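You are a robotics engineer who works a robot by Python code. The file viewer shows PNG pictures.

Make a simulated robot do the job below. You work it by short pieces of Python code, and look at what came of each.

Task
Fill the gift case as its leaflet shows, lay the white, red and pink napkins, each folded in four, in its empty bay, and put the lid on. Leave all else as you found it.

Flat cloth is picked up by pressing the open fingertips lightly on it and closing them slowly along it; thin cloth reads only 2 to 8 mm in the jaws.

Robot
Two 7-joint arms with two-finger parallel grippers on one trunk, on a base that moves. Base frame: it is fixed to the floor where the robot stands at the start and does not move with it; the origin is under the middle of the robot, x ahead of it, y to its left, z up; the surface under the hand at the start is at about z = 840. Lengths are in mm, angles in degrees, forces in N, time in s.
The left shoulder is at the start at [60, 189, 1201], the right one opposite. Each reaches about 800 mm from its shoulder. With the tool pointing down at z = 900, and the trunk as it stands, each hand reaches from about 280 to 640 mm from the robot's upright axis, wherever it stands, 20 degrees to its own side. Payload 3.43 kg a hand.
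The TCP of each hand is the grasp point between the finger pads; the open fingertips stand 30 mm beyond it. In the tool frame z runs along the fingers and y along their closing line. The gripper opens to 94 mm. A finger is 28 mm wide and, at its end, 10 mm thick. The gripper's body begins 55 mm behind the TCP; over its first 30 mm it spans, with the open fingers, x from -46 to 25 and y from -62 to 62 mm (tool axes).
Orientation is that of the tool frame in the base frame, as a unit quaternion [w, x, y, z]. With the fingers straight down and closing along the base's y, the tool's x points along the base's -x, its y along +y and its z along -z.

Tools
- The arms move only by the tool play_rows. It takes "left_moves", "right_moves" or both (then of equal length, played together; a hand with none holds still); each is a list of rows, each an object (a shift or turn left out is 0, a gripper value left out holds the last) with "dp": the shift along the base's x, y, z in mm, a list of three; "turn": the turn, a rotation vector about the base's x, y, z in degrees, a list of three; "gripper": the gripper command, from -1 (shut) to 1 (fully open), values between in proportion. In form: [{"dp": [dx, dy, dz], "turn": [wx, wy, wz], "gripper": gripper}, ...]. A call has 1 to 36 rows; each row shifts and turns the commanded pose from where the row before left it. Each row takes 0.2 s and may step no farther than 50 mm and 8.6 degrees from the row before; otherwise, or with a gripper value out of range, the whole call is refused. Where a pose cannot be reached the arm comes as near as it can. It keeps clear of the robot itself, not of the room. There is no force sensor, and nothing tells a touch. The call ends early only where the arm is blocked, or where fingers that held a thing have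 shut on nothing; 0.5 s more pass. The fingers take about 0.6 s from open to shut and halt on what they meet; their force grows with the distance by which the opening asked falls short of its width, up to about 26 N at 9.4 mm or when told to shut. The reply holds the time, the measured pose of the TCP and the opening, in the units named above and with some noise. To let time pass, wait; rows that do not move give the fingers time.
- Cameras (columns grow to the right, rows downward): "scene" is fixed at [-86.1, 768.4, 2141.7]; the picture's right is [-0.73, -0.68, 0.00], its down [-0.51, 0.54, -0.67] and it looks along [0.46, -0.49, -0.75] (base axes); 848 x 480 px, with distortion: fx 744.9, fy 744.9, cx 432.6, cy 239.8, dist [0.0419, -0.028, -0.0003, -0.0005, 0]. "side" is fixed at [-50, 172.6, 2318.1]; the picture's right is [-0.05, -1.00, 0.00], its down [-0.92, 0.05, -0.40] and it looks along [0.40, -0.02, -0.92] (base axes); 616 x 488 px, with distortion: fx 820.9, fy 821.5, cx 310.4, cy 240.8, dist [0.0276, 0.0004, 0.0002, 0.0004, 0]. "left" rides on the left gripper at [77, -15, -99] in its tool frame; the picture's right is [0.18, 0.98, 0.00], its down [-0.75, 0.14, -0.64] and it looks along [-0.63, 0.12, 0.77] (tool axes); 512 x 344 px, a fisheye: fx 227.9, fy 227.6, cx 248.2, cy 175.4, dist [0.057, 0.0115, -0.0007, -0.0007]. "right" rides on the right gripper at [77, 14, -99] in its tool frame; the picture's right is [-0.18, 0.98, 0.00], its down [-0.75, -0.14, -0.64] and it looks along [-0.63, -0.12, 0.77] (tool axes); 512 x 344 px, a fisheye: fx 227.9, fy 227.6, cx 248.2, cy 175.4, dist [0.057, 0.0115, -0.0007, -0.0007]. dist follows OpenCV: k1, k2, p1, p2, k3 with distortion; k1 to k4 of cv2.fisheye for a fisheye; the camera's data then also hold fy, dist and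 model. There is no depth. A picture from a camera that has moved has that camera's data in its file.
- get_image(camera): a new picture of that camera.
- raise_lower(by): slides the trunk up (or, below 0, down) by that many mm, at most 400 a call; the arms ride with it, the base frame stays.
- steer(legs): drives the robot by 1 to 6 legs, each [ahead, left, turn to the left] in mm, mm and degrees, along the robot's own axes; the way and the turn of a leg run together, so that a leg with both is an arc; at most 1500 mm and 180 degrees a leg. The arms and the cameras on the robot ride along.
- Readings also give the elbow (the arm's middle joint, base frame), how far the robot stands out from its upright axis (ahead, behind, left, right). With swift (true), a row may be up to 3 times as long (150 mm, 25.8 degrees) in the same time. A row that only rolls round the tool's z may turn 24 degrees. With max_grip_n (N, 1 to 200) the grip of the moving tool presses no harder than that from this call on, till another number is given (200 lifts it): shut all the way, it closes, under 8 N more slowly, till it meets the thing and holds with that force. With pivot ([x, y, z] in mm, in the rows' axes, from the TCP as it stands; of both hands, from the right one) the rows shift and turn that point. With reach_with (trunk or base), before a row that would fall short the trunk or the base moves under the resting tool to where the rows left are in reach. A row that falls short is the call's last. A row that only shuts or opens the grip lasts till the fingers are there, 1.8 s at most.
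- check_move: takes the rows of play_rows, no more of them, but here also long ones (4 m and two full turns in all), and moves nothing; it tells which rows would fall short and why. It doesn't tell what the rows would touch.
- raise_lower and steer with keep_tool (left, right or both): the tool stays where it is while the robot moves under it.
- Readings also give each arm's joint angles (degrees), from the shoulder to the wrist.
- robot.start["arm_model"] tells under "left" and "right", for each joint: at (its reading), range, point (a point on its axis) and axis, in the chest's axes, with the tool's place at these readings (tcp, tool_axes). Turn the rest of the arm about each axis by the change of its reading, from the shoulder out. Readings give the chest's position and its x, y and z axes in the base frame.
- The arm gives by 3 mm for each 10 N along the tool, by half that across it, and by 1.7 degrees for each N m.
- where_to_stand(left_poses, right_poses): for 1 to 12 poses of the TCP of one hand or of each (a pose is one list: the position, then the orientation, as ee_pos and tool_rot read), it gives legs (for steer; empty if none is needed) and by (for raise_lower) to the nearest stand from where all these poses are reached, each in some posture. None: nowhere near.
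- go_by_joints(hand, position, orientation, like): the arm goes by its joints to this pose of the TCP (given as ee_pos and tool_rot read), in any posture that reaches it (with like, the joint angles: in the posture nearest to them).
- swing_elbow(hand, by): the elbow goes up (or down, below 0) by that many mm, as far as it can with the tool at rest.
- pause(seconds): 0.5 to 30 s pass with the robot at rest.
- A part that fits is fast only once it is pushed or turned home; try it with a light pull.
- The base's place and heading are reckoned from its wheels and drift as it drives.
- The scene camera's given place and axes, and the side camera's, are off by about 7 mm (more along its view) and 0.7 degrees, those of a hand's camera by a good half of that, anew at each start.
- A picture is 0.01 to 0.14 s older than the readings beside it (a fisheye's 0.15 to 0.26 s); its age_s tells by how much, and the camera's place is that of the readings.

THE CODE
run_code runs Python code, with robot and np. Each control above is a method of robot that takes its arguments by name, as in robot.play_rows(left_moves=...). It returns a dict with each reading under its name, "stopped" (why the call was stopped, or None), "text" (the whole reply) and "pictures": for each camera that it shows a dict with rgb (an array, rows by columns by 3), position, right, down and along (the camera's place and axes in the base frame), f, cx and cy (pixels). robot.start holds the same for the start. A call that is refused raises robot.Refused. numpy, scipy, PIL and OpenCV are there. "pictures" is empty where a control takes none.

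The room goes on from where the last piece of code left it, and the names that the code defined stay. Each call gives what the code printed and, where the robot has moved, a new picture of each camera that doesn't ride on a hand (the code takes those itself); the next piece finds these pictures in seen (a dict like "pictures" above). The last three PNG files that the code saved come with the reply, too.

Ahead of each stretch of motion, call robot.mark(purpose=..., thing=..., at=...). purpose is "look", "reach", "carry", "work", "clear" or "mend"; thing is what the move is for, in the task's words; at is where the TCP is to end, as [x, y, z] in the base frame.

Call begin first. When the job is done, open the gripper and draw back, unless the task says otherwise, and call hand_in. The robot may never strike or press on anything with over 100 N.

Request:
begin()

```text
The code runs in /workdir/runs/start0.
time_s: 0.0
left_ee_pos: [373.1, 398.6, 1014.8]
left_tool_rot: [0.003, 0.002, 1.0, 0.001]
left_finger_gap: 94.1
left_joint angles: [33.8, 25.1, 19.1, 104.4, 0.1, 30.9, -34.1]
left_elbow: [227.9, 302.0, 1434.0]
right_ee_pos: [410.8, -22.6, 986.3]
right_tool_rot: [0.0, -0.001, 1.0, 0.0]
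right_finger_gap: 94.1
right_joint angles: [-25.3, 31.6, 17.6, 102.2, 0.1, 28.5, 25.0]
right_elbow: [264.0, -92.0, 1413.0]
trunk travel left (down, up): [-773.0, 217.0]
robot x, y, heading: [1.5, -0.9, 0.1]
stands out: [470.0, 230.0, 460.0, 280.0]
chest position: [2.0, 1.5, 1200.1]
chest axes: [[1.0, 0.0, -0.0016], [0.0, 1.0, -0.0011], [0.0016, 0.0011, 1.0]]
at 0 s; pictures: scene, side
```

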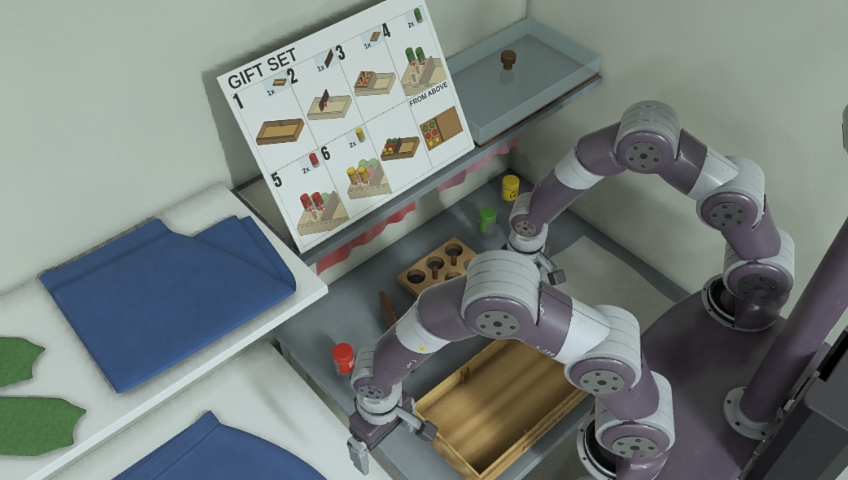

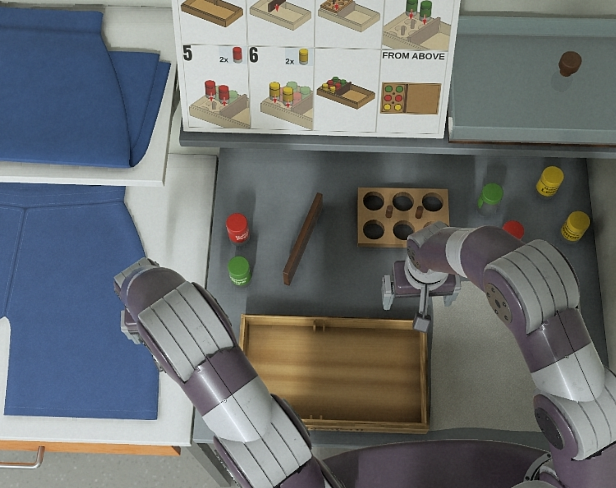

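```python
from PIL import Image
import cv2, json
print(robot.start.keys())
print({k:v for k,v in robot.start.items() if k not in('pictures',)})
P=robot.start['pictures']
for k,v in P.items():
    print(k,{a:b for a,b in v.items() if a!='rgb'})
def save(name,rgb,s=1,box=None):
    im=Image.fromarray(np.asarray(rgb).astype('uint8'))
    if box: im=im.crop(box)
    if s!=1: im=im.resize((int(im.width*s),int(im.height*s)),Image.LANCZOS)
    im.save(name)
save('a.png',P['scene']['rgb'],4,(200,0,490,260))
L=robot.get_image(camera='left');R=robot.get_image(camera='right')
print(L.keys())
save('l.png',L['pictures']['left']['rgb'],2);save('r.png',R['pictures']['right']['rgb'],2)
```

```text
dict_keys(['stopped', 'text', 'time_s', 'left_ee_pos', 'left_tool_rot', 'left_finger_gap', 'left_joint angles', 'left_elbow', 'right_ee_pos', 'right_tool_rot', 'right_finger_gap', 'right_joint angles', 'right_elbow', 'trunk travel left (down, up)', 'robot x, y, heading', 'stands out', 'chest position', 'chest axes', 'pictures', 'arm_model'])
{'stopped': None, 'text': 'time_s: 0.0\nleft_ee_pos: [373.1, 398.6, 1014.8]\nleft_tool_rot: [0.003, 0.002, 1.0, 0.001]\nleft_finger_gap: 94.1\nleft_joint angles: [33.8, 25.1, 19.1, 104.4, 0.1, 30.9, -34.1]\nleft_elbow: [227.9, 302.0, 1434.0]\nright_ee_pos: [410.8, -22.6, 986.3]\nright_tool_rot: [0.0, -0.001, 1.0, 0.0]\nright_finger_gap: 94.1\nright_joint angles: [-25.3, 31.6, 17.6, 102.2, 0.1, 28.5, 25.0]\nright_elbow: [264.0, -92.0, 1413.0]\ntrunk travel left (down, up): [-773.0, 217.0]\nrobot x, y, heading: [1.5, -0.9, 0.1]\nstands out: [470.0, 230.0, 460.0, 280.0]\nchest position: [2.0, 1.5, 1200.1]\nchest axes: [[1.0, 0.0, -0.0016], [0.0, 1.0, -0.0011], [0.0016, 0.0011, 1.0]]', 'time_s': 0.0, 'left_ee_pos': [373.1, 398.6, 1014.8], 'left_tool_rot': [0.003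, 0.002, 1.0, 0.001], 'left_finger_gap': 94.1, 'left_joint angles': [33.8, 25.1, 19.1, 104.4, 0.1, 30.9, -34.1], 'left_elbow': [227.9, 302.0, 1434.0], 'right_ee_pos': [410.8, -22.6, 986.3], 'right_tool_rot': [0.0, -0.001, 1.0, 0.0], 'right_finger_gap': 94.1, 'right_joint angles': [-25.3, 31.6, 17.6, 102.2, 0.1, 28.5, 25.0], 'right_elbow': [264.0, -92.0, 1413.0], 'trunk travel left (down, up)': [-773.0, 217.0], 'robot x, y, heading': [1.5, -0.9, 0.1], 'stands out': [470.0, 230.0, 460.0, 280.0], 'chest position': [2.0, 1.5, 1200.1], 'chest axes': [[1.0, 0.0, -0.0016], [0.0, 1.0, -0.0011], [0.0016, 0.0011, 1.0]], 'arm_model': {'left': {'at': [33.84, 25.07, 19.1, 104.44, 0.14, 30.91, -34.13], 'range': [[-129.0, 129.0], [-18.0, 155.0], [-26.0, 95.0], [2.0, 147.0], [-164.0, 164.0], [-115.0, 55.0], [-172.0, 172.0]], 'point': [[58.3, 187.6, -99.3], [58.1, 187.5, 0.7], [113.8, 224.8, 144.6], [226.2, 300.1, 234.6], [288.3, 341.8, 178.9], [368.1, 395.3, 22.1], [368.8, 395.6, -47.9]], 'axis': [[-0.0016, -0.0011, 1.0], [-0.5569, 0.8306, 0.0001], [-0.5569, 0.8306, 0.0001], [-0.5569, 0.8306, 0.0001], [-0.4339, -0.291, 0.8527], [-0.5586, 0.8294, -0.0012], [-0.0091, -0.0047, 0.9999]], 'slides': [False, False, False, False, False, False, False], 'tcp': [370.0, 396.2, -182.9], 'tool_axes': [[-1.0, 0.0029, -0.0091], [0.0029, 1.0, 0.0047], [0.0091, 0.0047, -0.9999]]}, 'right': {'at': [-25.26, 31.61, 17.6, 102.22, 0.12, 28.48, 25.01], 'range': [[-129.0, 129.0], [-18.0, 155.0], [-26.0, 95.0], [2.0, 147.0], [-164.0, 164.0], [-115.0, 55.0], [-172.0, 172.0]], 'point': [[58.3, -190.1, -99.7], [58.1, -190.2, 0.3], [133.2, -154.8, 135.6], [262.3, -94.0, 213.4], [327.3, -63.3, 154.1], [407.1, -25.6, -7.3], [407.3, -25.4, -77.3]], 'axis': [[0.0016, 0.0011, -1.0], [-0.4267, 0.9044, 0.0004], [-0.4267, 0.9044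, 0.0004], [-0.4267, 0.9044, 0.0004], [0.4339, 0.205, -0.8773], [-0.425, 0.9052, 0.0013], [0.0026, 0.0027, -1.0]], 'slides': [False, False, False, False, False, False, False], 'tcp': [407.7, -25.0, -212.3], 'tool_axes': [[-1.0, -0.0025, -0.0026], [-0.0025, 1.0, 0.0027], [0.0026, 0.0027, -1.0]]}}}
scene {'position': array([ -86.1,  768.4, 2141.7]), 'right': array([-0.7293, -0.6842,  0.    ]), 'down': array([-0.51  ,  0.5437, -0.6666]), 'along': array([ 0.4561, -0.4862, -0.7454]), 'f': 744.9, 'cx': 432.6, 'cy': 239.8, 'fy': 744.9, 'dist': array([ 0.0419, -0.028 , -0.0003, -0.0005,  0.    ]), 'model': 'radial', 'age_s': 0.074}
right {'position': array([ 334.8,   -8.4, 1085.1]), 'right': array([1.819e-01, 9.834e-01, 1.000e-04]), 'down': array([ 0.7546, -0.1397,  0.6413]), 'along': array([ 0.6305, -0.1165, -0.7674]), 'f': 227.9, 'cx': 248.2, 'cy': 175.4, 'fy': 227.6, 'dist': array([ 0.057 ,  0.0115, -0.0007, -0.0007]), 'model': 'fisheye', 'age_s': 0.198}
left {'position': array([ 295.2,  384.4, 1113.9]), 'right': array([-0.181 ,  0.9835,  0.0014]), 'down': array([0.7505, 0.1372, 0.6465]), 'along': array([ 0.6357,  0.118 , -0.7629]), 'f': 227.9, 'cx': 248.2, 'cy': 175.4, 'fy': 227.6, 'dist': array([ 0.057 ,  0.0115, -0.0007, -0.0007]), 'model': 'fisheye', 'age_s': 0.176}
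side {'position': array([ -50. ,  172.6, 2318.1]), 'right': array([-0.053 , -0.9986,  0.    ]), 'down': array([-0.9153,  0.0486, -0.3998]), 'along': array([ 0.3993, -0.0212, -0.9166]), 'f': 820.9, 'cx': 310.4, 'cy': 240.8, 'fy': 821.5, 'dist': array([0.0276, 0.0004, 0.0002, 0.0004, 0.    ]), 'model': 'radial', 'age_s': 0.091}
dict_keys(['stopped', 'text', 'taken', 'pictures'])
at 0 s; pictures: a.png, l.png, r.png
```

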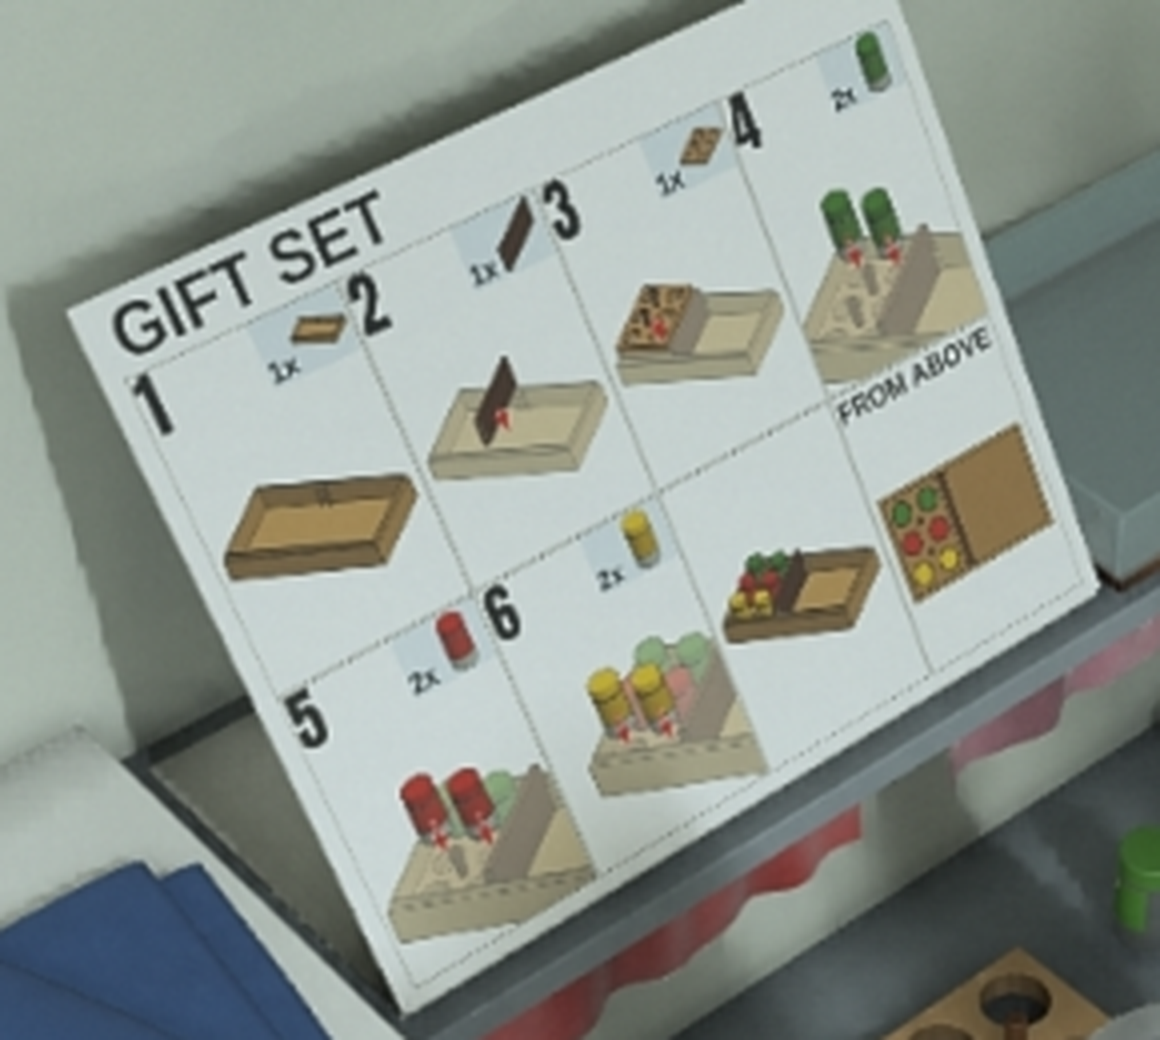

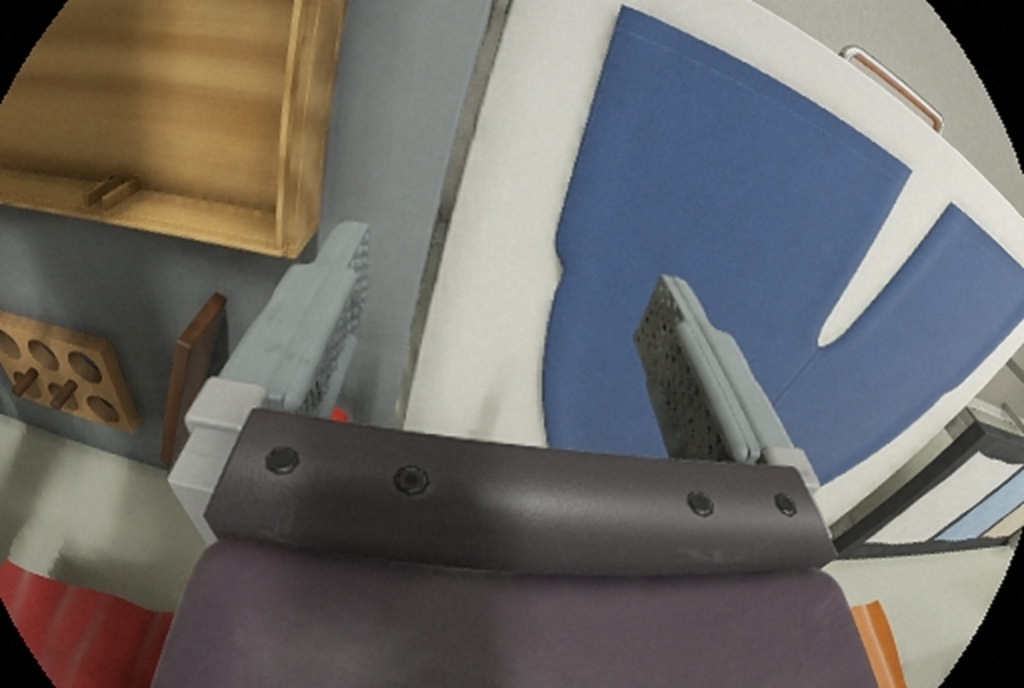

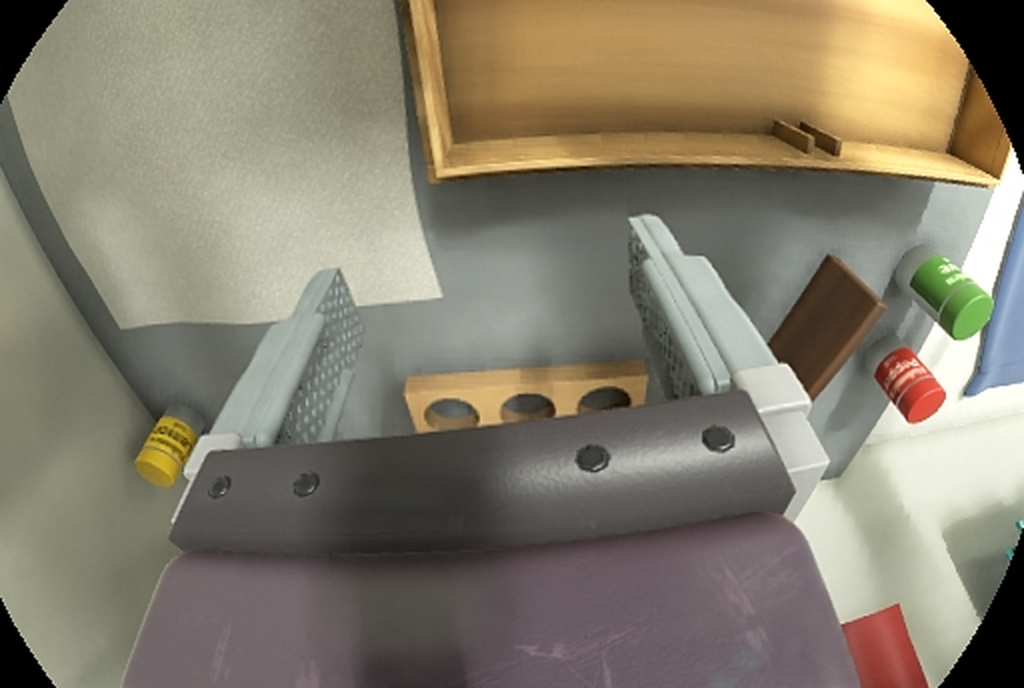

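```python
save('a.png',P['scene']['rgb'],3,(260,0,680,330))
save('b.png',P['side']['rgb'],2.6,(160,0,616,450))
save('c.png',P['side']['rgb'],5,(170,0,460,150))
```

```text
at 0 s; pictures: a.png, b.png, c.png
```

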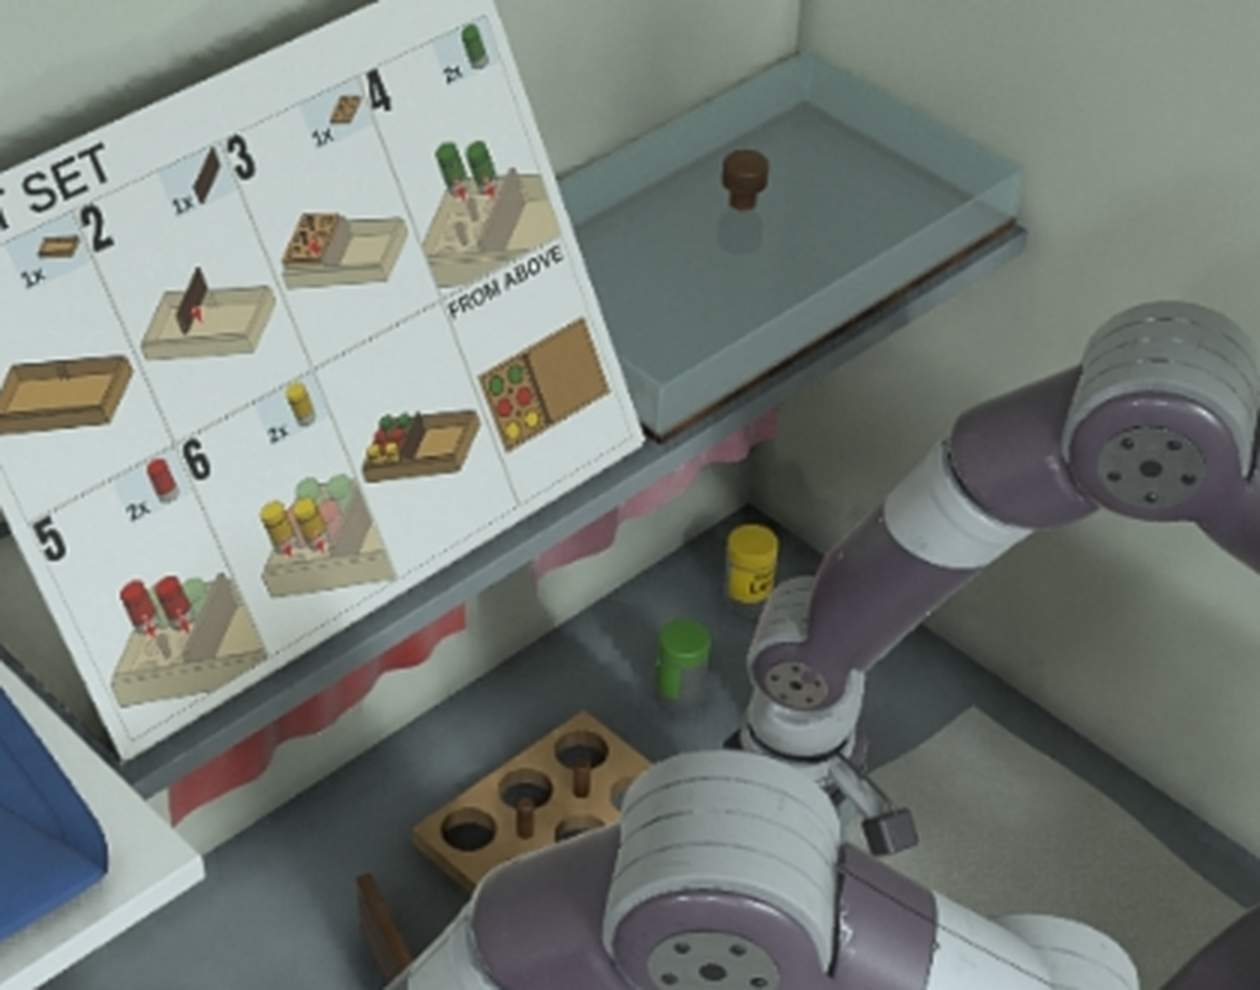

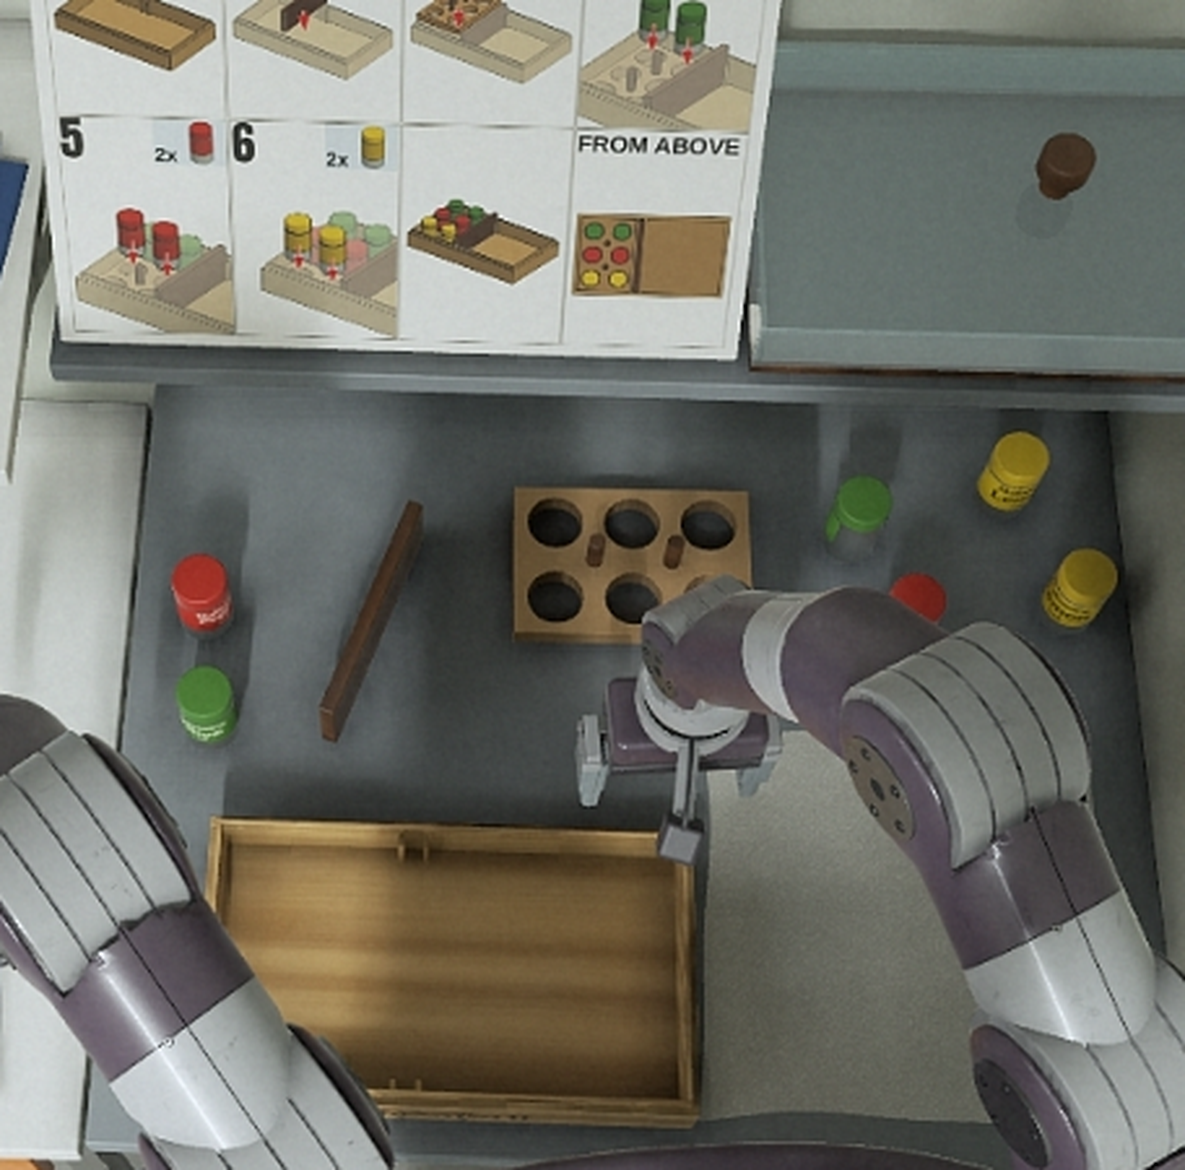

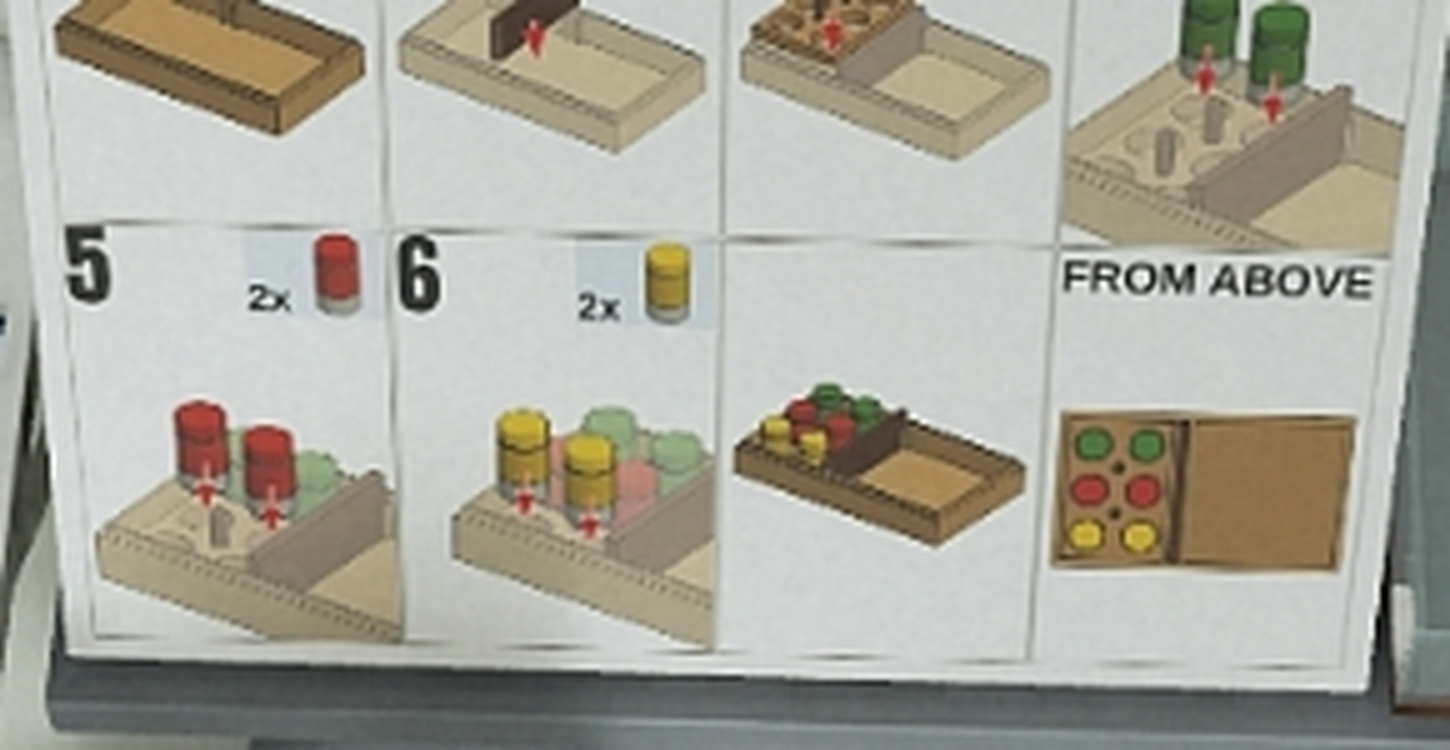

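```python
from scipy.spatial.transform import Rotation as Rot
from scipy.optimize import least_squares
np.set_printoptions(precision=1,suppress=True,linewidth=150)
def K(c): return np.array([[c['f'],0,c['cx']],[0,c.get('fy',c['f']),c['cy']],[0,0,1.]])
def Rm(c): return np.array([c['right'],c['down'],c['along']],float)
def ray(c,uv):
    p=np.array(uv,float).reshape(1,1,2)
    if c['model']=='fisheye':
        x=(uv[0]-c['cx'])/c['f'];y=(uv[1]-c['cy'])/c['fy'];td=np.hypot(x,y);k=c['dist']
        t=td
        for _ in range(20):
            t-= (t*(1+k[0]*t**2+k[1]*t**4+k[2]*t**6+k[3]*t**8)-td)/(1+3*k[0]*t**2+5*k[1]*t**4+7*k[2]*t**6+9*k[3]*t**8)
        d=np.array([np.sin(t)*x/max(td,1e-9),np.sin(t)*y/max(td,1e-9),np.cos(t)])
    else:
        q=cv2.undistortPoints(p,K(c),np.array(c['dist'],float)).ravel(); d=np.array([q[0],q[1],1.])
    d=Rm(c).T@d
    return np.array(c['position'],float),d/np.linalg.norm(d)
def proj(c,X):
    X=np.atleast_2d(np.array(X,float)); q=(X-c['position'])@Rm(c).T
    if c['model']=='fisheye':
        r=np.hypot(q[:,0],q[:,1]);t=np.arctan2(r,q[:,2]);k=c['dist']
        td=t*(1+k[0]*t**2+k[1]*t**4+k[2]*t**6+k[3]*t**8)
        o=np.c_[c['cx']+c['f']*td*q[:,0]/np.maximum(r,1e-9),c['cy']+c['fy']*td*q[:,1]/np.maximum(r,1e-9)]
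    else:
        o=cv2.projectPoints(q,np.zeros(3),np.zeros(3),K(c),np.array(c['dist'],float))[0].reshape(-1,2)
    return o if len(o)>1 else o[0]
def onz(c,uv,z):
    o,d=ray(c,uv); return o+d*(z-o[2])/d[2]
def onpl(c,uv,ax,v):
    o,d=ray(c,uv); return o+d*(v-o[ax])/d[ax]
def tri(*obs):
    A=np.zeros((3,3));b=np.zeros(3);rs=[]
    for c,uv in obs:
        o,d=ray(c,uv);M=np.eye(3)-np.outer(d,d);A+=M;b+=M@o;rs.append((o,M))
    X=np.linalg.solve(A,b)
    return X,np.array([np.linalg.norm(M@(X-o)) for o,M in rs])
S0=P['scene'];D0=P['side'];L0=L['pictures']['left'];R0=R['pictures']['right']
def sa(u,v): return ((u+.5)/3+260-.5,(v+.5)/3-.5)
def sb(u,v): return ((u+.5)/2.6+160-.5,(v+.5)/2.6-.5)
def h2(u,v): return ((u+.5)/2-.5,(v+.5)/2-.5)
print('knob top',tri((S0,sa(745,163)),(D0,sb(1068,154))))
print('yellow top',tri((S0,sa(752,543)),(D0,sb(1021,455))))
print('green top',tri((S0,sa(685,638)),(D0,sb(864,498))))
print('red L top',tri((S0,(343,351)),(D0,sb(200,577)),(R0,h2(927,404))))
print('green L top',tri((D0,sb(204,690)),(R0,h2(971,318))))
print('tray far left',tri((S0,sa(415,828)),(D0,sb(515,488))))
print('tray far right',tri((S0,sa(585,712)),(D0,sb(748,491))))
print('div far top',tri((S0,sa(365,876)),(D0,sb(414,504))))
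print('case FL',tri((D0,sb(212,817)),(R0,h2(997,185)),(L0,h2(298,258))))
print('case FR',tri((D0,sb(696,834)),(R0,h2(432,183))))
print('lid near left bottom',tri((S0,sa(660,440)),(D0,sb(750,368))))
print('lid near left top',tri((S0,sa(660,385)),(D0,sb(757,330))))
print('leaflet BL',tri((S0,sa(126,757)),(D0,sb(62,340))))
print('leaflet BR',tri((S0,sa(643,440)),(D0,sb(737,358))))
print('napkin far right',tri((S0,sa(975,708)),(R0,h2(121,329))))
for n,uv in dict(a=h2(441,297),b=h2(121,329)).items(): print(n,onz(R0,uv,840))
for n,uv in dict(a=sb(705,1118),tableFL=sb(157,387),tableFR=sb(1108,412),tableNL=sb(85,1153),caseNR=sb(697,1127)).items(): print(n,onz(D0,uv,840))
print(onz(S0,sa(750,505),840))
```

```text
knob top (array([ 678.9, -263. , 1277.4]), array([4.3, 4.3]))
yellow top (array([ 707.4, -358.7,  843.2]), array([4.4, 4.4]))
green top (array([ 672.4, -229.8,  851.2]), array([4.8, 4.8]))
red L top (array([605.7, 287.4, 901.4]), array([ 7.2, 12.5,  6.2]))
green L top (array([514.8, 277.9, 910.4]), array([6.5, 6.5]))
tray far left (array([718.1,  32.9, 807.1]), array([4.6, 4.6]))
tray far right (array([ 710.6, -153.6,  795.6]), array([5.3, 5.3]))
div far top (array([684.5, 115.6, 854.2]), array([4.5, 4.5]))
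case FL (array([431.5, 283.4, 885.5]), array([10.2,  7.8,  8.5]))
case FR (array([ 498.5, -115.9,  571. ]), array([5.7, 5.7]))
lid near left bottom (array([ 587.6,  -76.5, 1206.8]), array([3.5, 3.5]))
lid near left top (array([ 586.7,  -73.1, 1253.3]), array([2.6, 2.6]))
leaflet BL (array([ 620.7,  332.6, 1219.4]), array([3.9, 3.9]))
leaflet BR (array([ 595.6,  -69.7, 1206.2]), array([3.2, 3.2]))
napkin far right (array([ 448.2, -317.7,  860.2]), array([1.6, 1.6]))
a [484.9 -72.6 840. ]
b [ 456.5 -345.   840. ]
a [216.2 -56.4 840. ]
tableFL [811.2 313.6 840. ]
tableFR [ 748.2 -434.3  840. ]
tableNL [215.  367.8 840. ]
caseNR [210.4 -50.2 840. ]
[ 735.2 -395.9  840. ]
at 0 s; pictures: none, as the robot has not moved
```

```python
from PIL import ImageDraw
def grab(cam,n=4):
    cs=[robot.get_image(camera=cam)['pictures'][cam] for _ in range(n)]
    c=dict(cs[-1]); c['rgb']=np.mean([x['rgb'].astype(float) for x in cs],0).round().astype('uint8')
    for k in('position','right','down','along'): c[k]=np.mean([x[k] for x in cs],0)
    return c
def zoom(c,box,s,step=10,pts=None,lines=None,gain=1.0):
    rgb=c['rgb'] if isinstance(c,dict) else c
    if gain!=1: rgb=(255*(rgb/255.)**(1/gain)).astype('uint8')
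    im=Image.fromarray(rgb).crop(box); im=im.resize((int(im.width*s),int(im.height*s)),Image.BICUBIC)
    d=ImageDraw.Draw(im)
    T=lambda u,v:((u-box[0]+.5)*s,(v-box[1]+.5)*s)
    if step:
        for u in range(-(-box[0]//step)*step,box[2],step):
            x=T(u,0)[0]; d.line([(x,0),(x,6)],fill=(255,255,0)); d.text((x-8,7),str(u),fill=(255,0,255))
        for v in range(-(-box[1]//step)*step,box[3],step):
            y=T(0,v)[1]; d.line([(0,y),(6,y)],fill=(255,255,0)); d.text((8,y-5),str(v),fill=(255,0,255))
    if pts is not None:
        for p in np.atleast_2d(pts):
            x,y=T(*p); d.ellipse([x-2,y-2,x+2,y+2],outline=(0,255,255))
    if lines is not None:
        for l in lines: d.line([T(*p) for p in l],fill=(0,255,255))
    return im
def uz(box,s): return lambda x,y:(x/s+box[0]-.5,y/s+box[1]-.5)
S0=grab('scene');D0=grab('side');L0=grab('left');R0=grab('right')
print(np.abs(S0['rgb'].astype(int)-P['scene']['rgb']).mean())
zoom(S0,(300,160,620,480),4,20,gain=1.3).save('a.png')
zoom(D0,(190,140,616,450),3.2,20,gain=1.2).save('b.png')
zoom(R0,(0,0,512,344),3,20).save('c.png')
```

```text
0.6661351873689727
at 0 s; pictures: a.png, b.png, c.png
```

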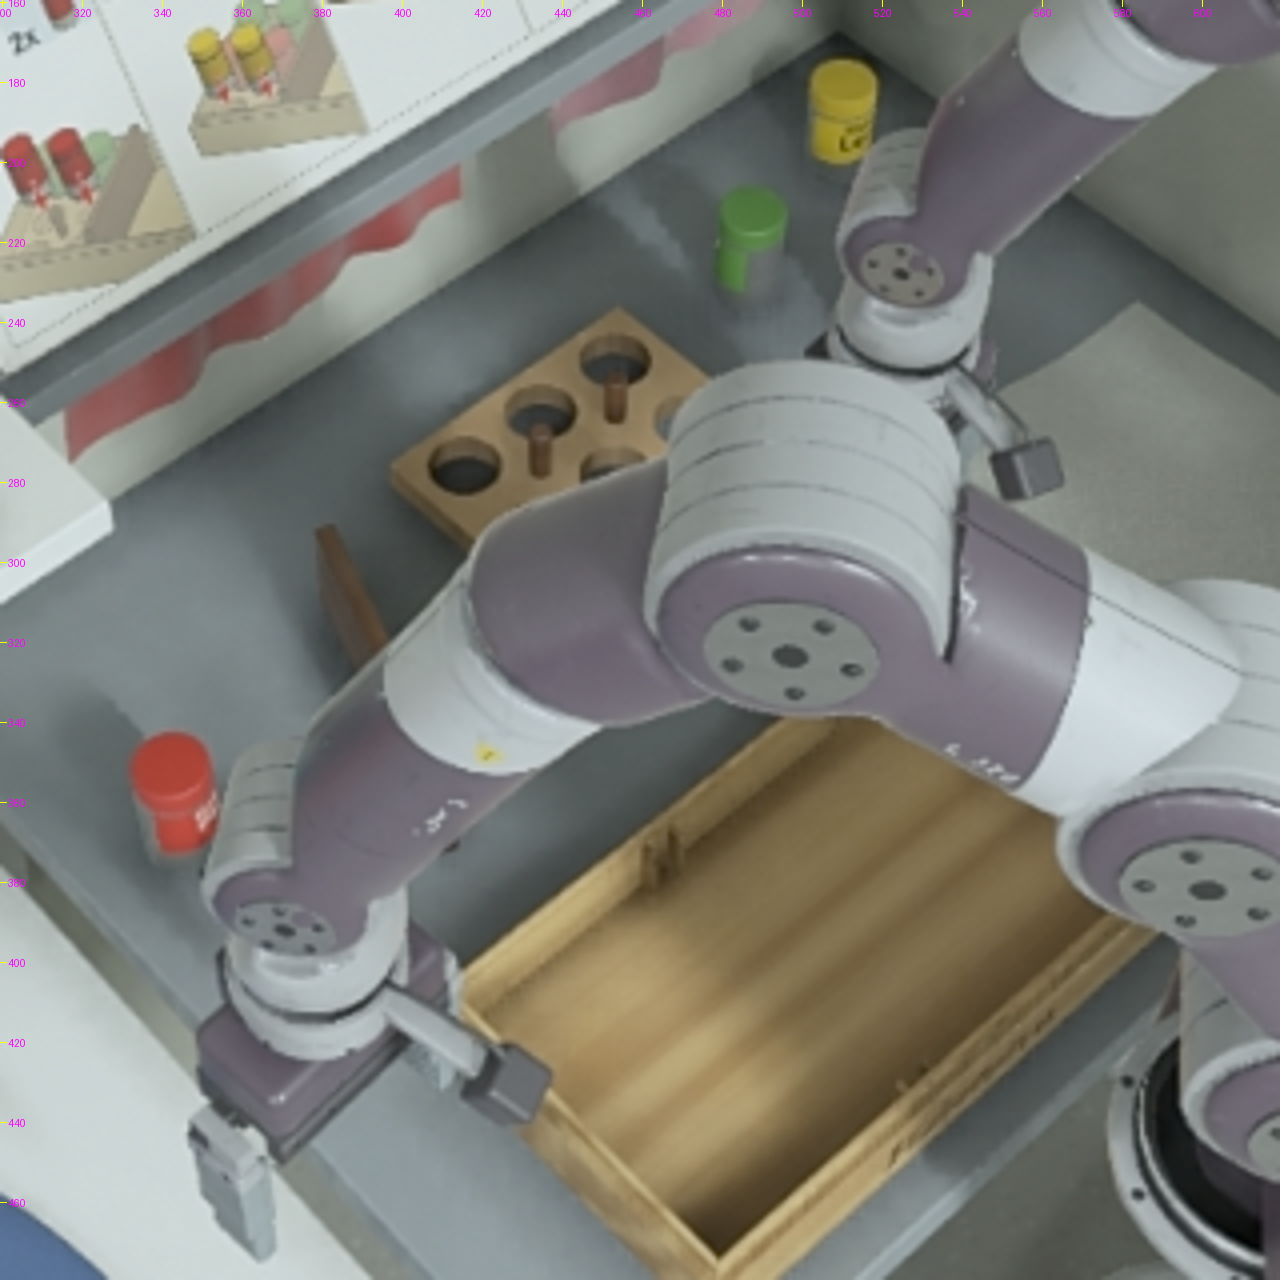

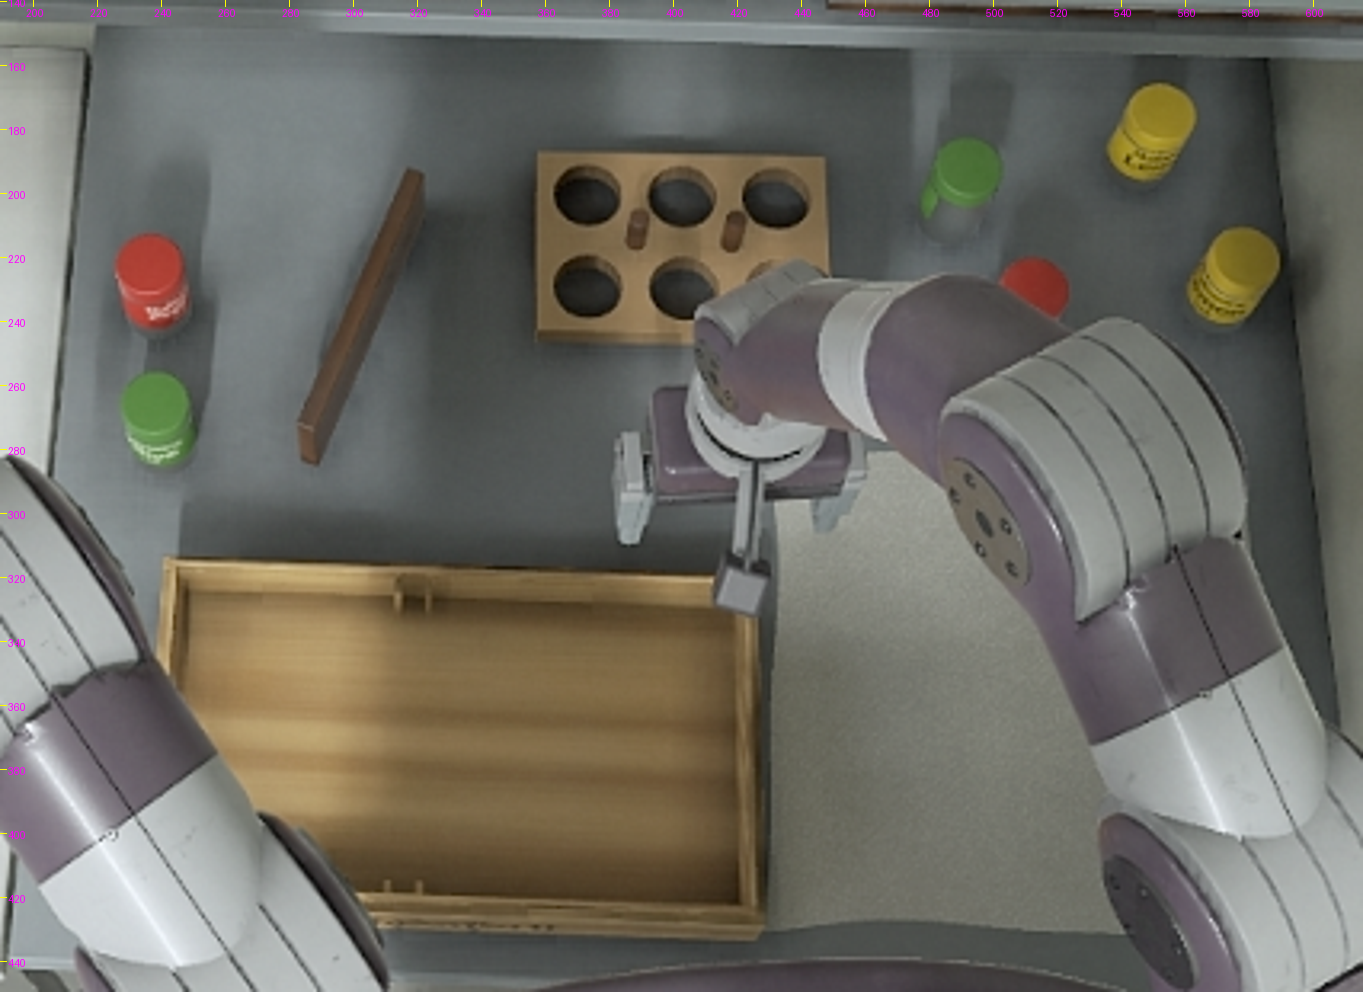

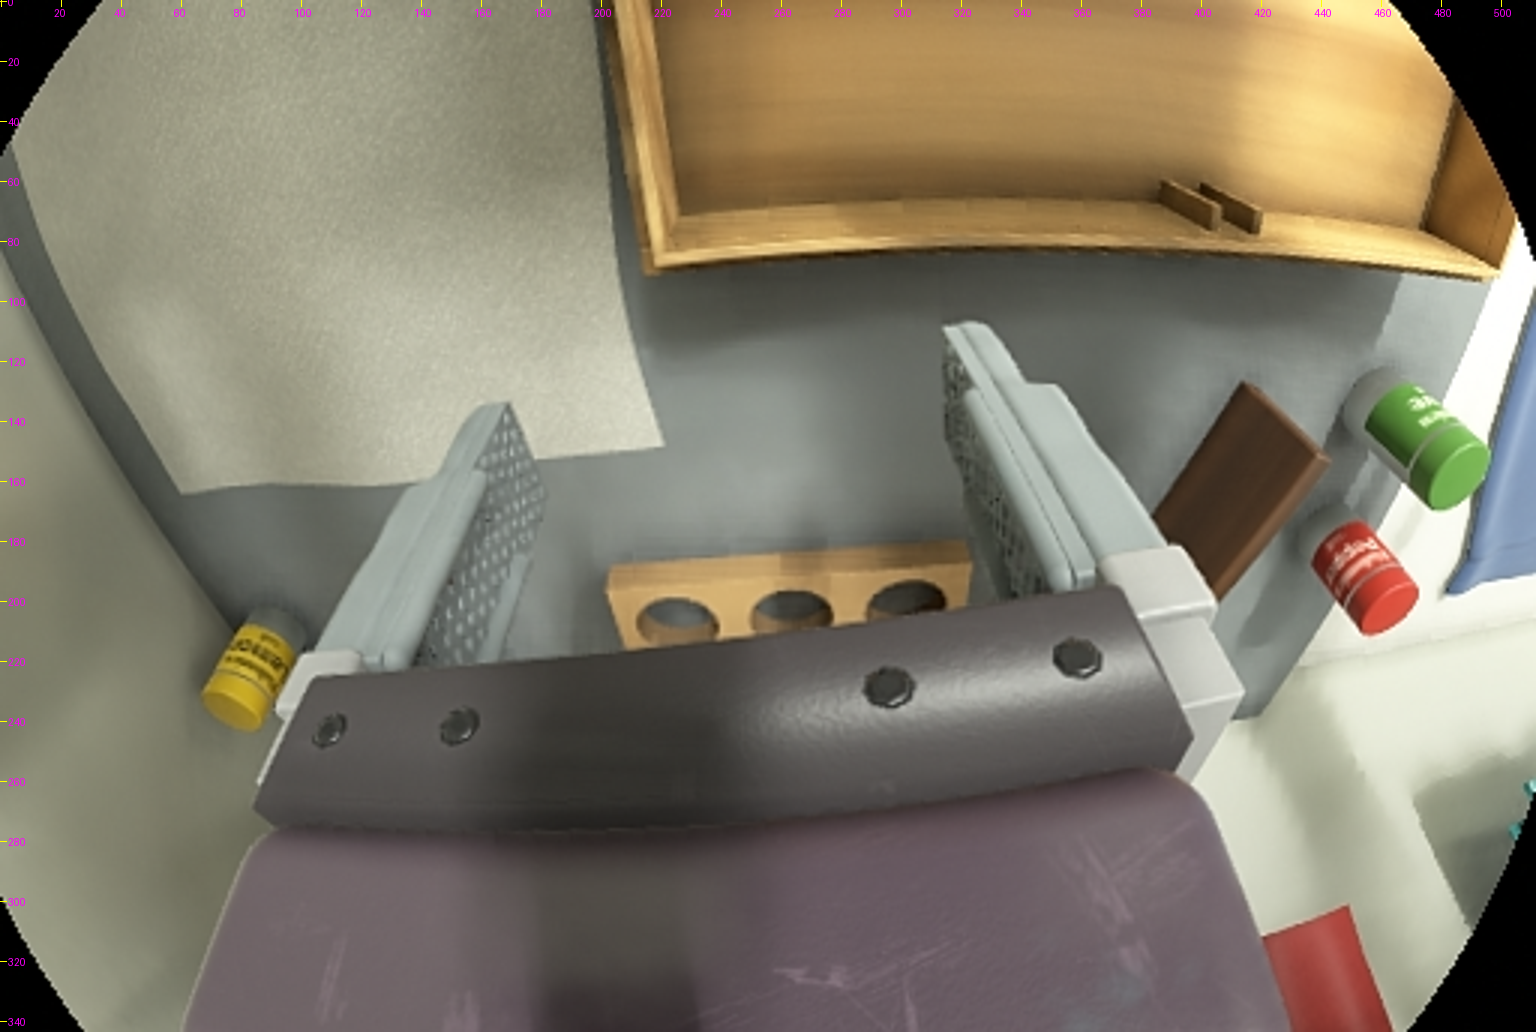

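```python
zoom(L0,(0,0,512,344),3,20).save('c.png')
st=robot.start
def q2R(q): return Rot.from_quat([q[1],q[2],q[3],q[0]])
def tool_pts(pos,q,pts): return np.array(pos)+q2R(q).apply(pts)
tips=[[0,52,30],[0,-52,30],[77,0,-99]]
pl=tool_pts(st['left_ee_pos'],st['left_tool_rot'],[[0,52,30],[0,-52,30],[77,-15,-99]]);pr=tool_pts(st['right_ee_pos'],st['right_tool_rot'],[[0,52,30],[0,-52,30],[77,14,-99]])
zoom(S0,(300,160,620,480),4,20,gain=1.3,pts=proj(S0,np.r_[pl,pr])).save('a.png')
zoom(D0,(90,200,480,460),3.6,20,gain=1.2,pts=proj(D0,np.r_[pl,pr])).save('b.png')
```

```text
at 0 s; pictures: c.png, a.png, b.png
```

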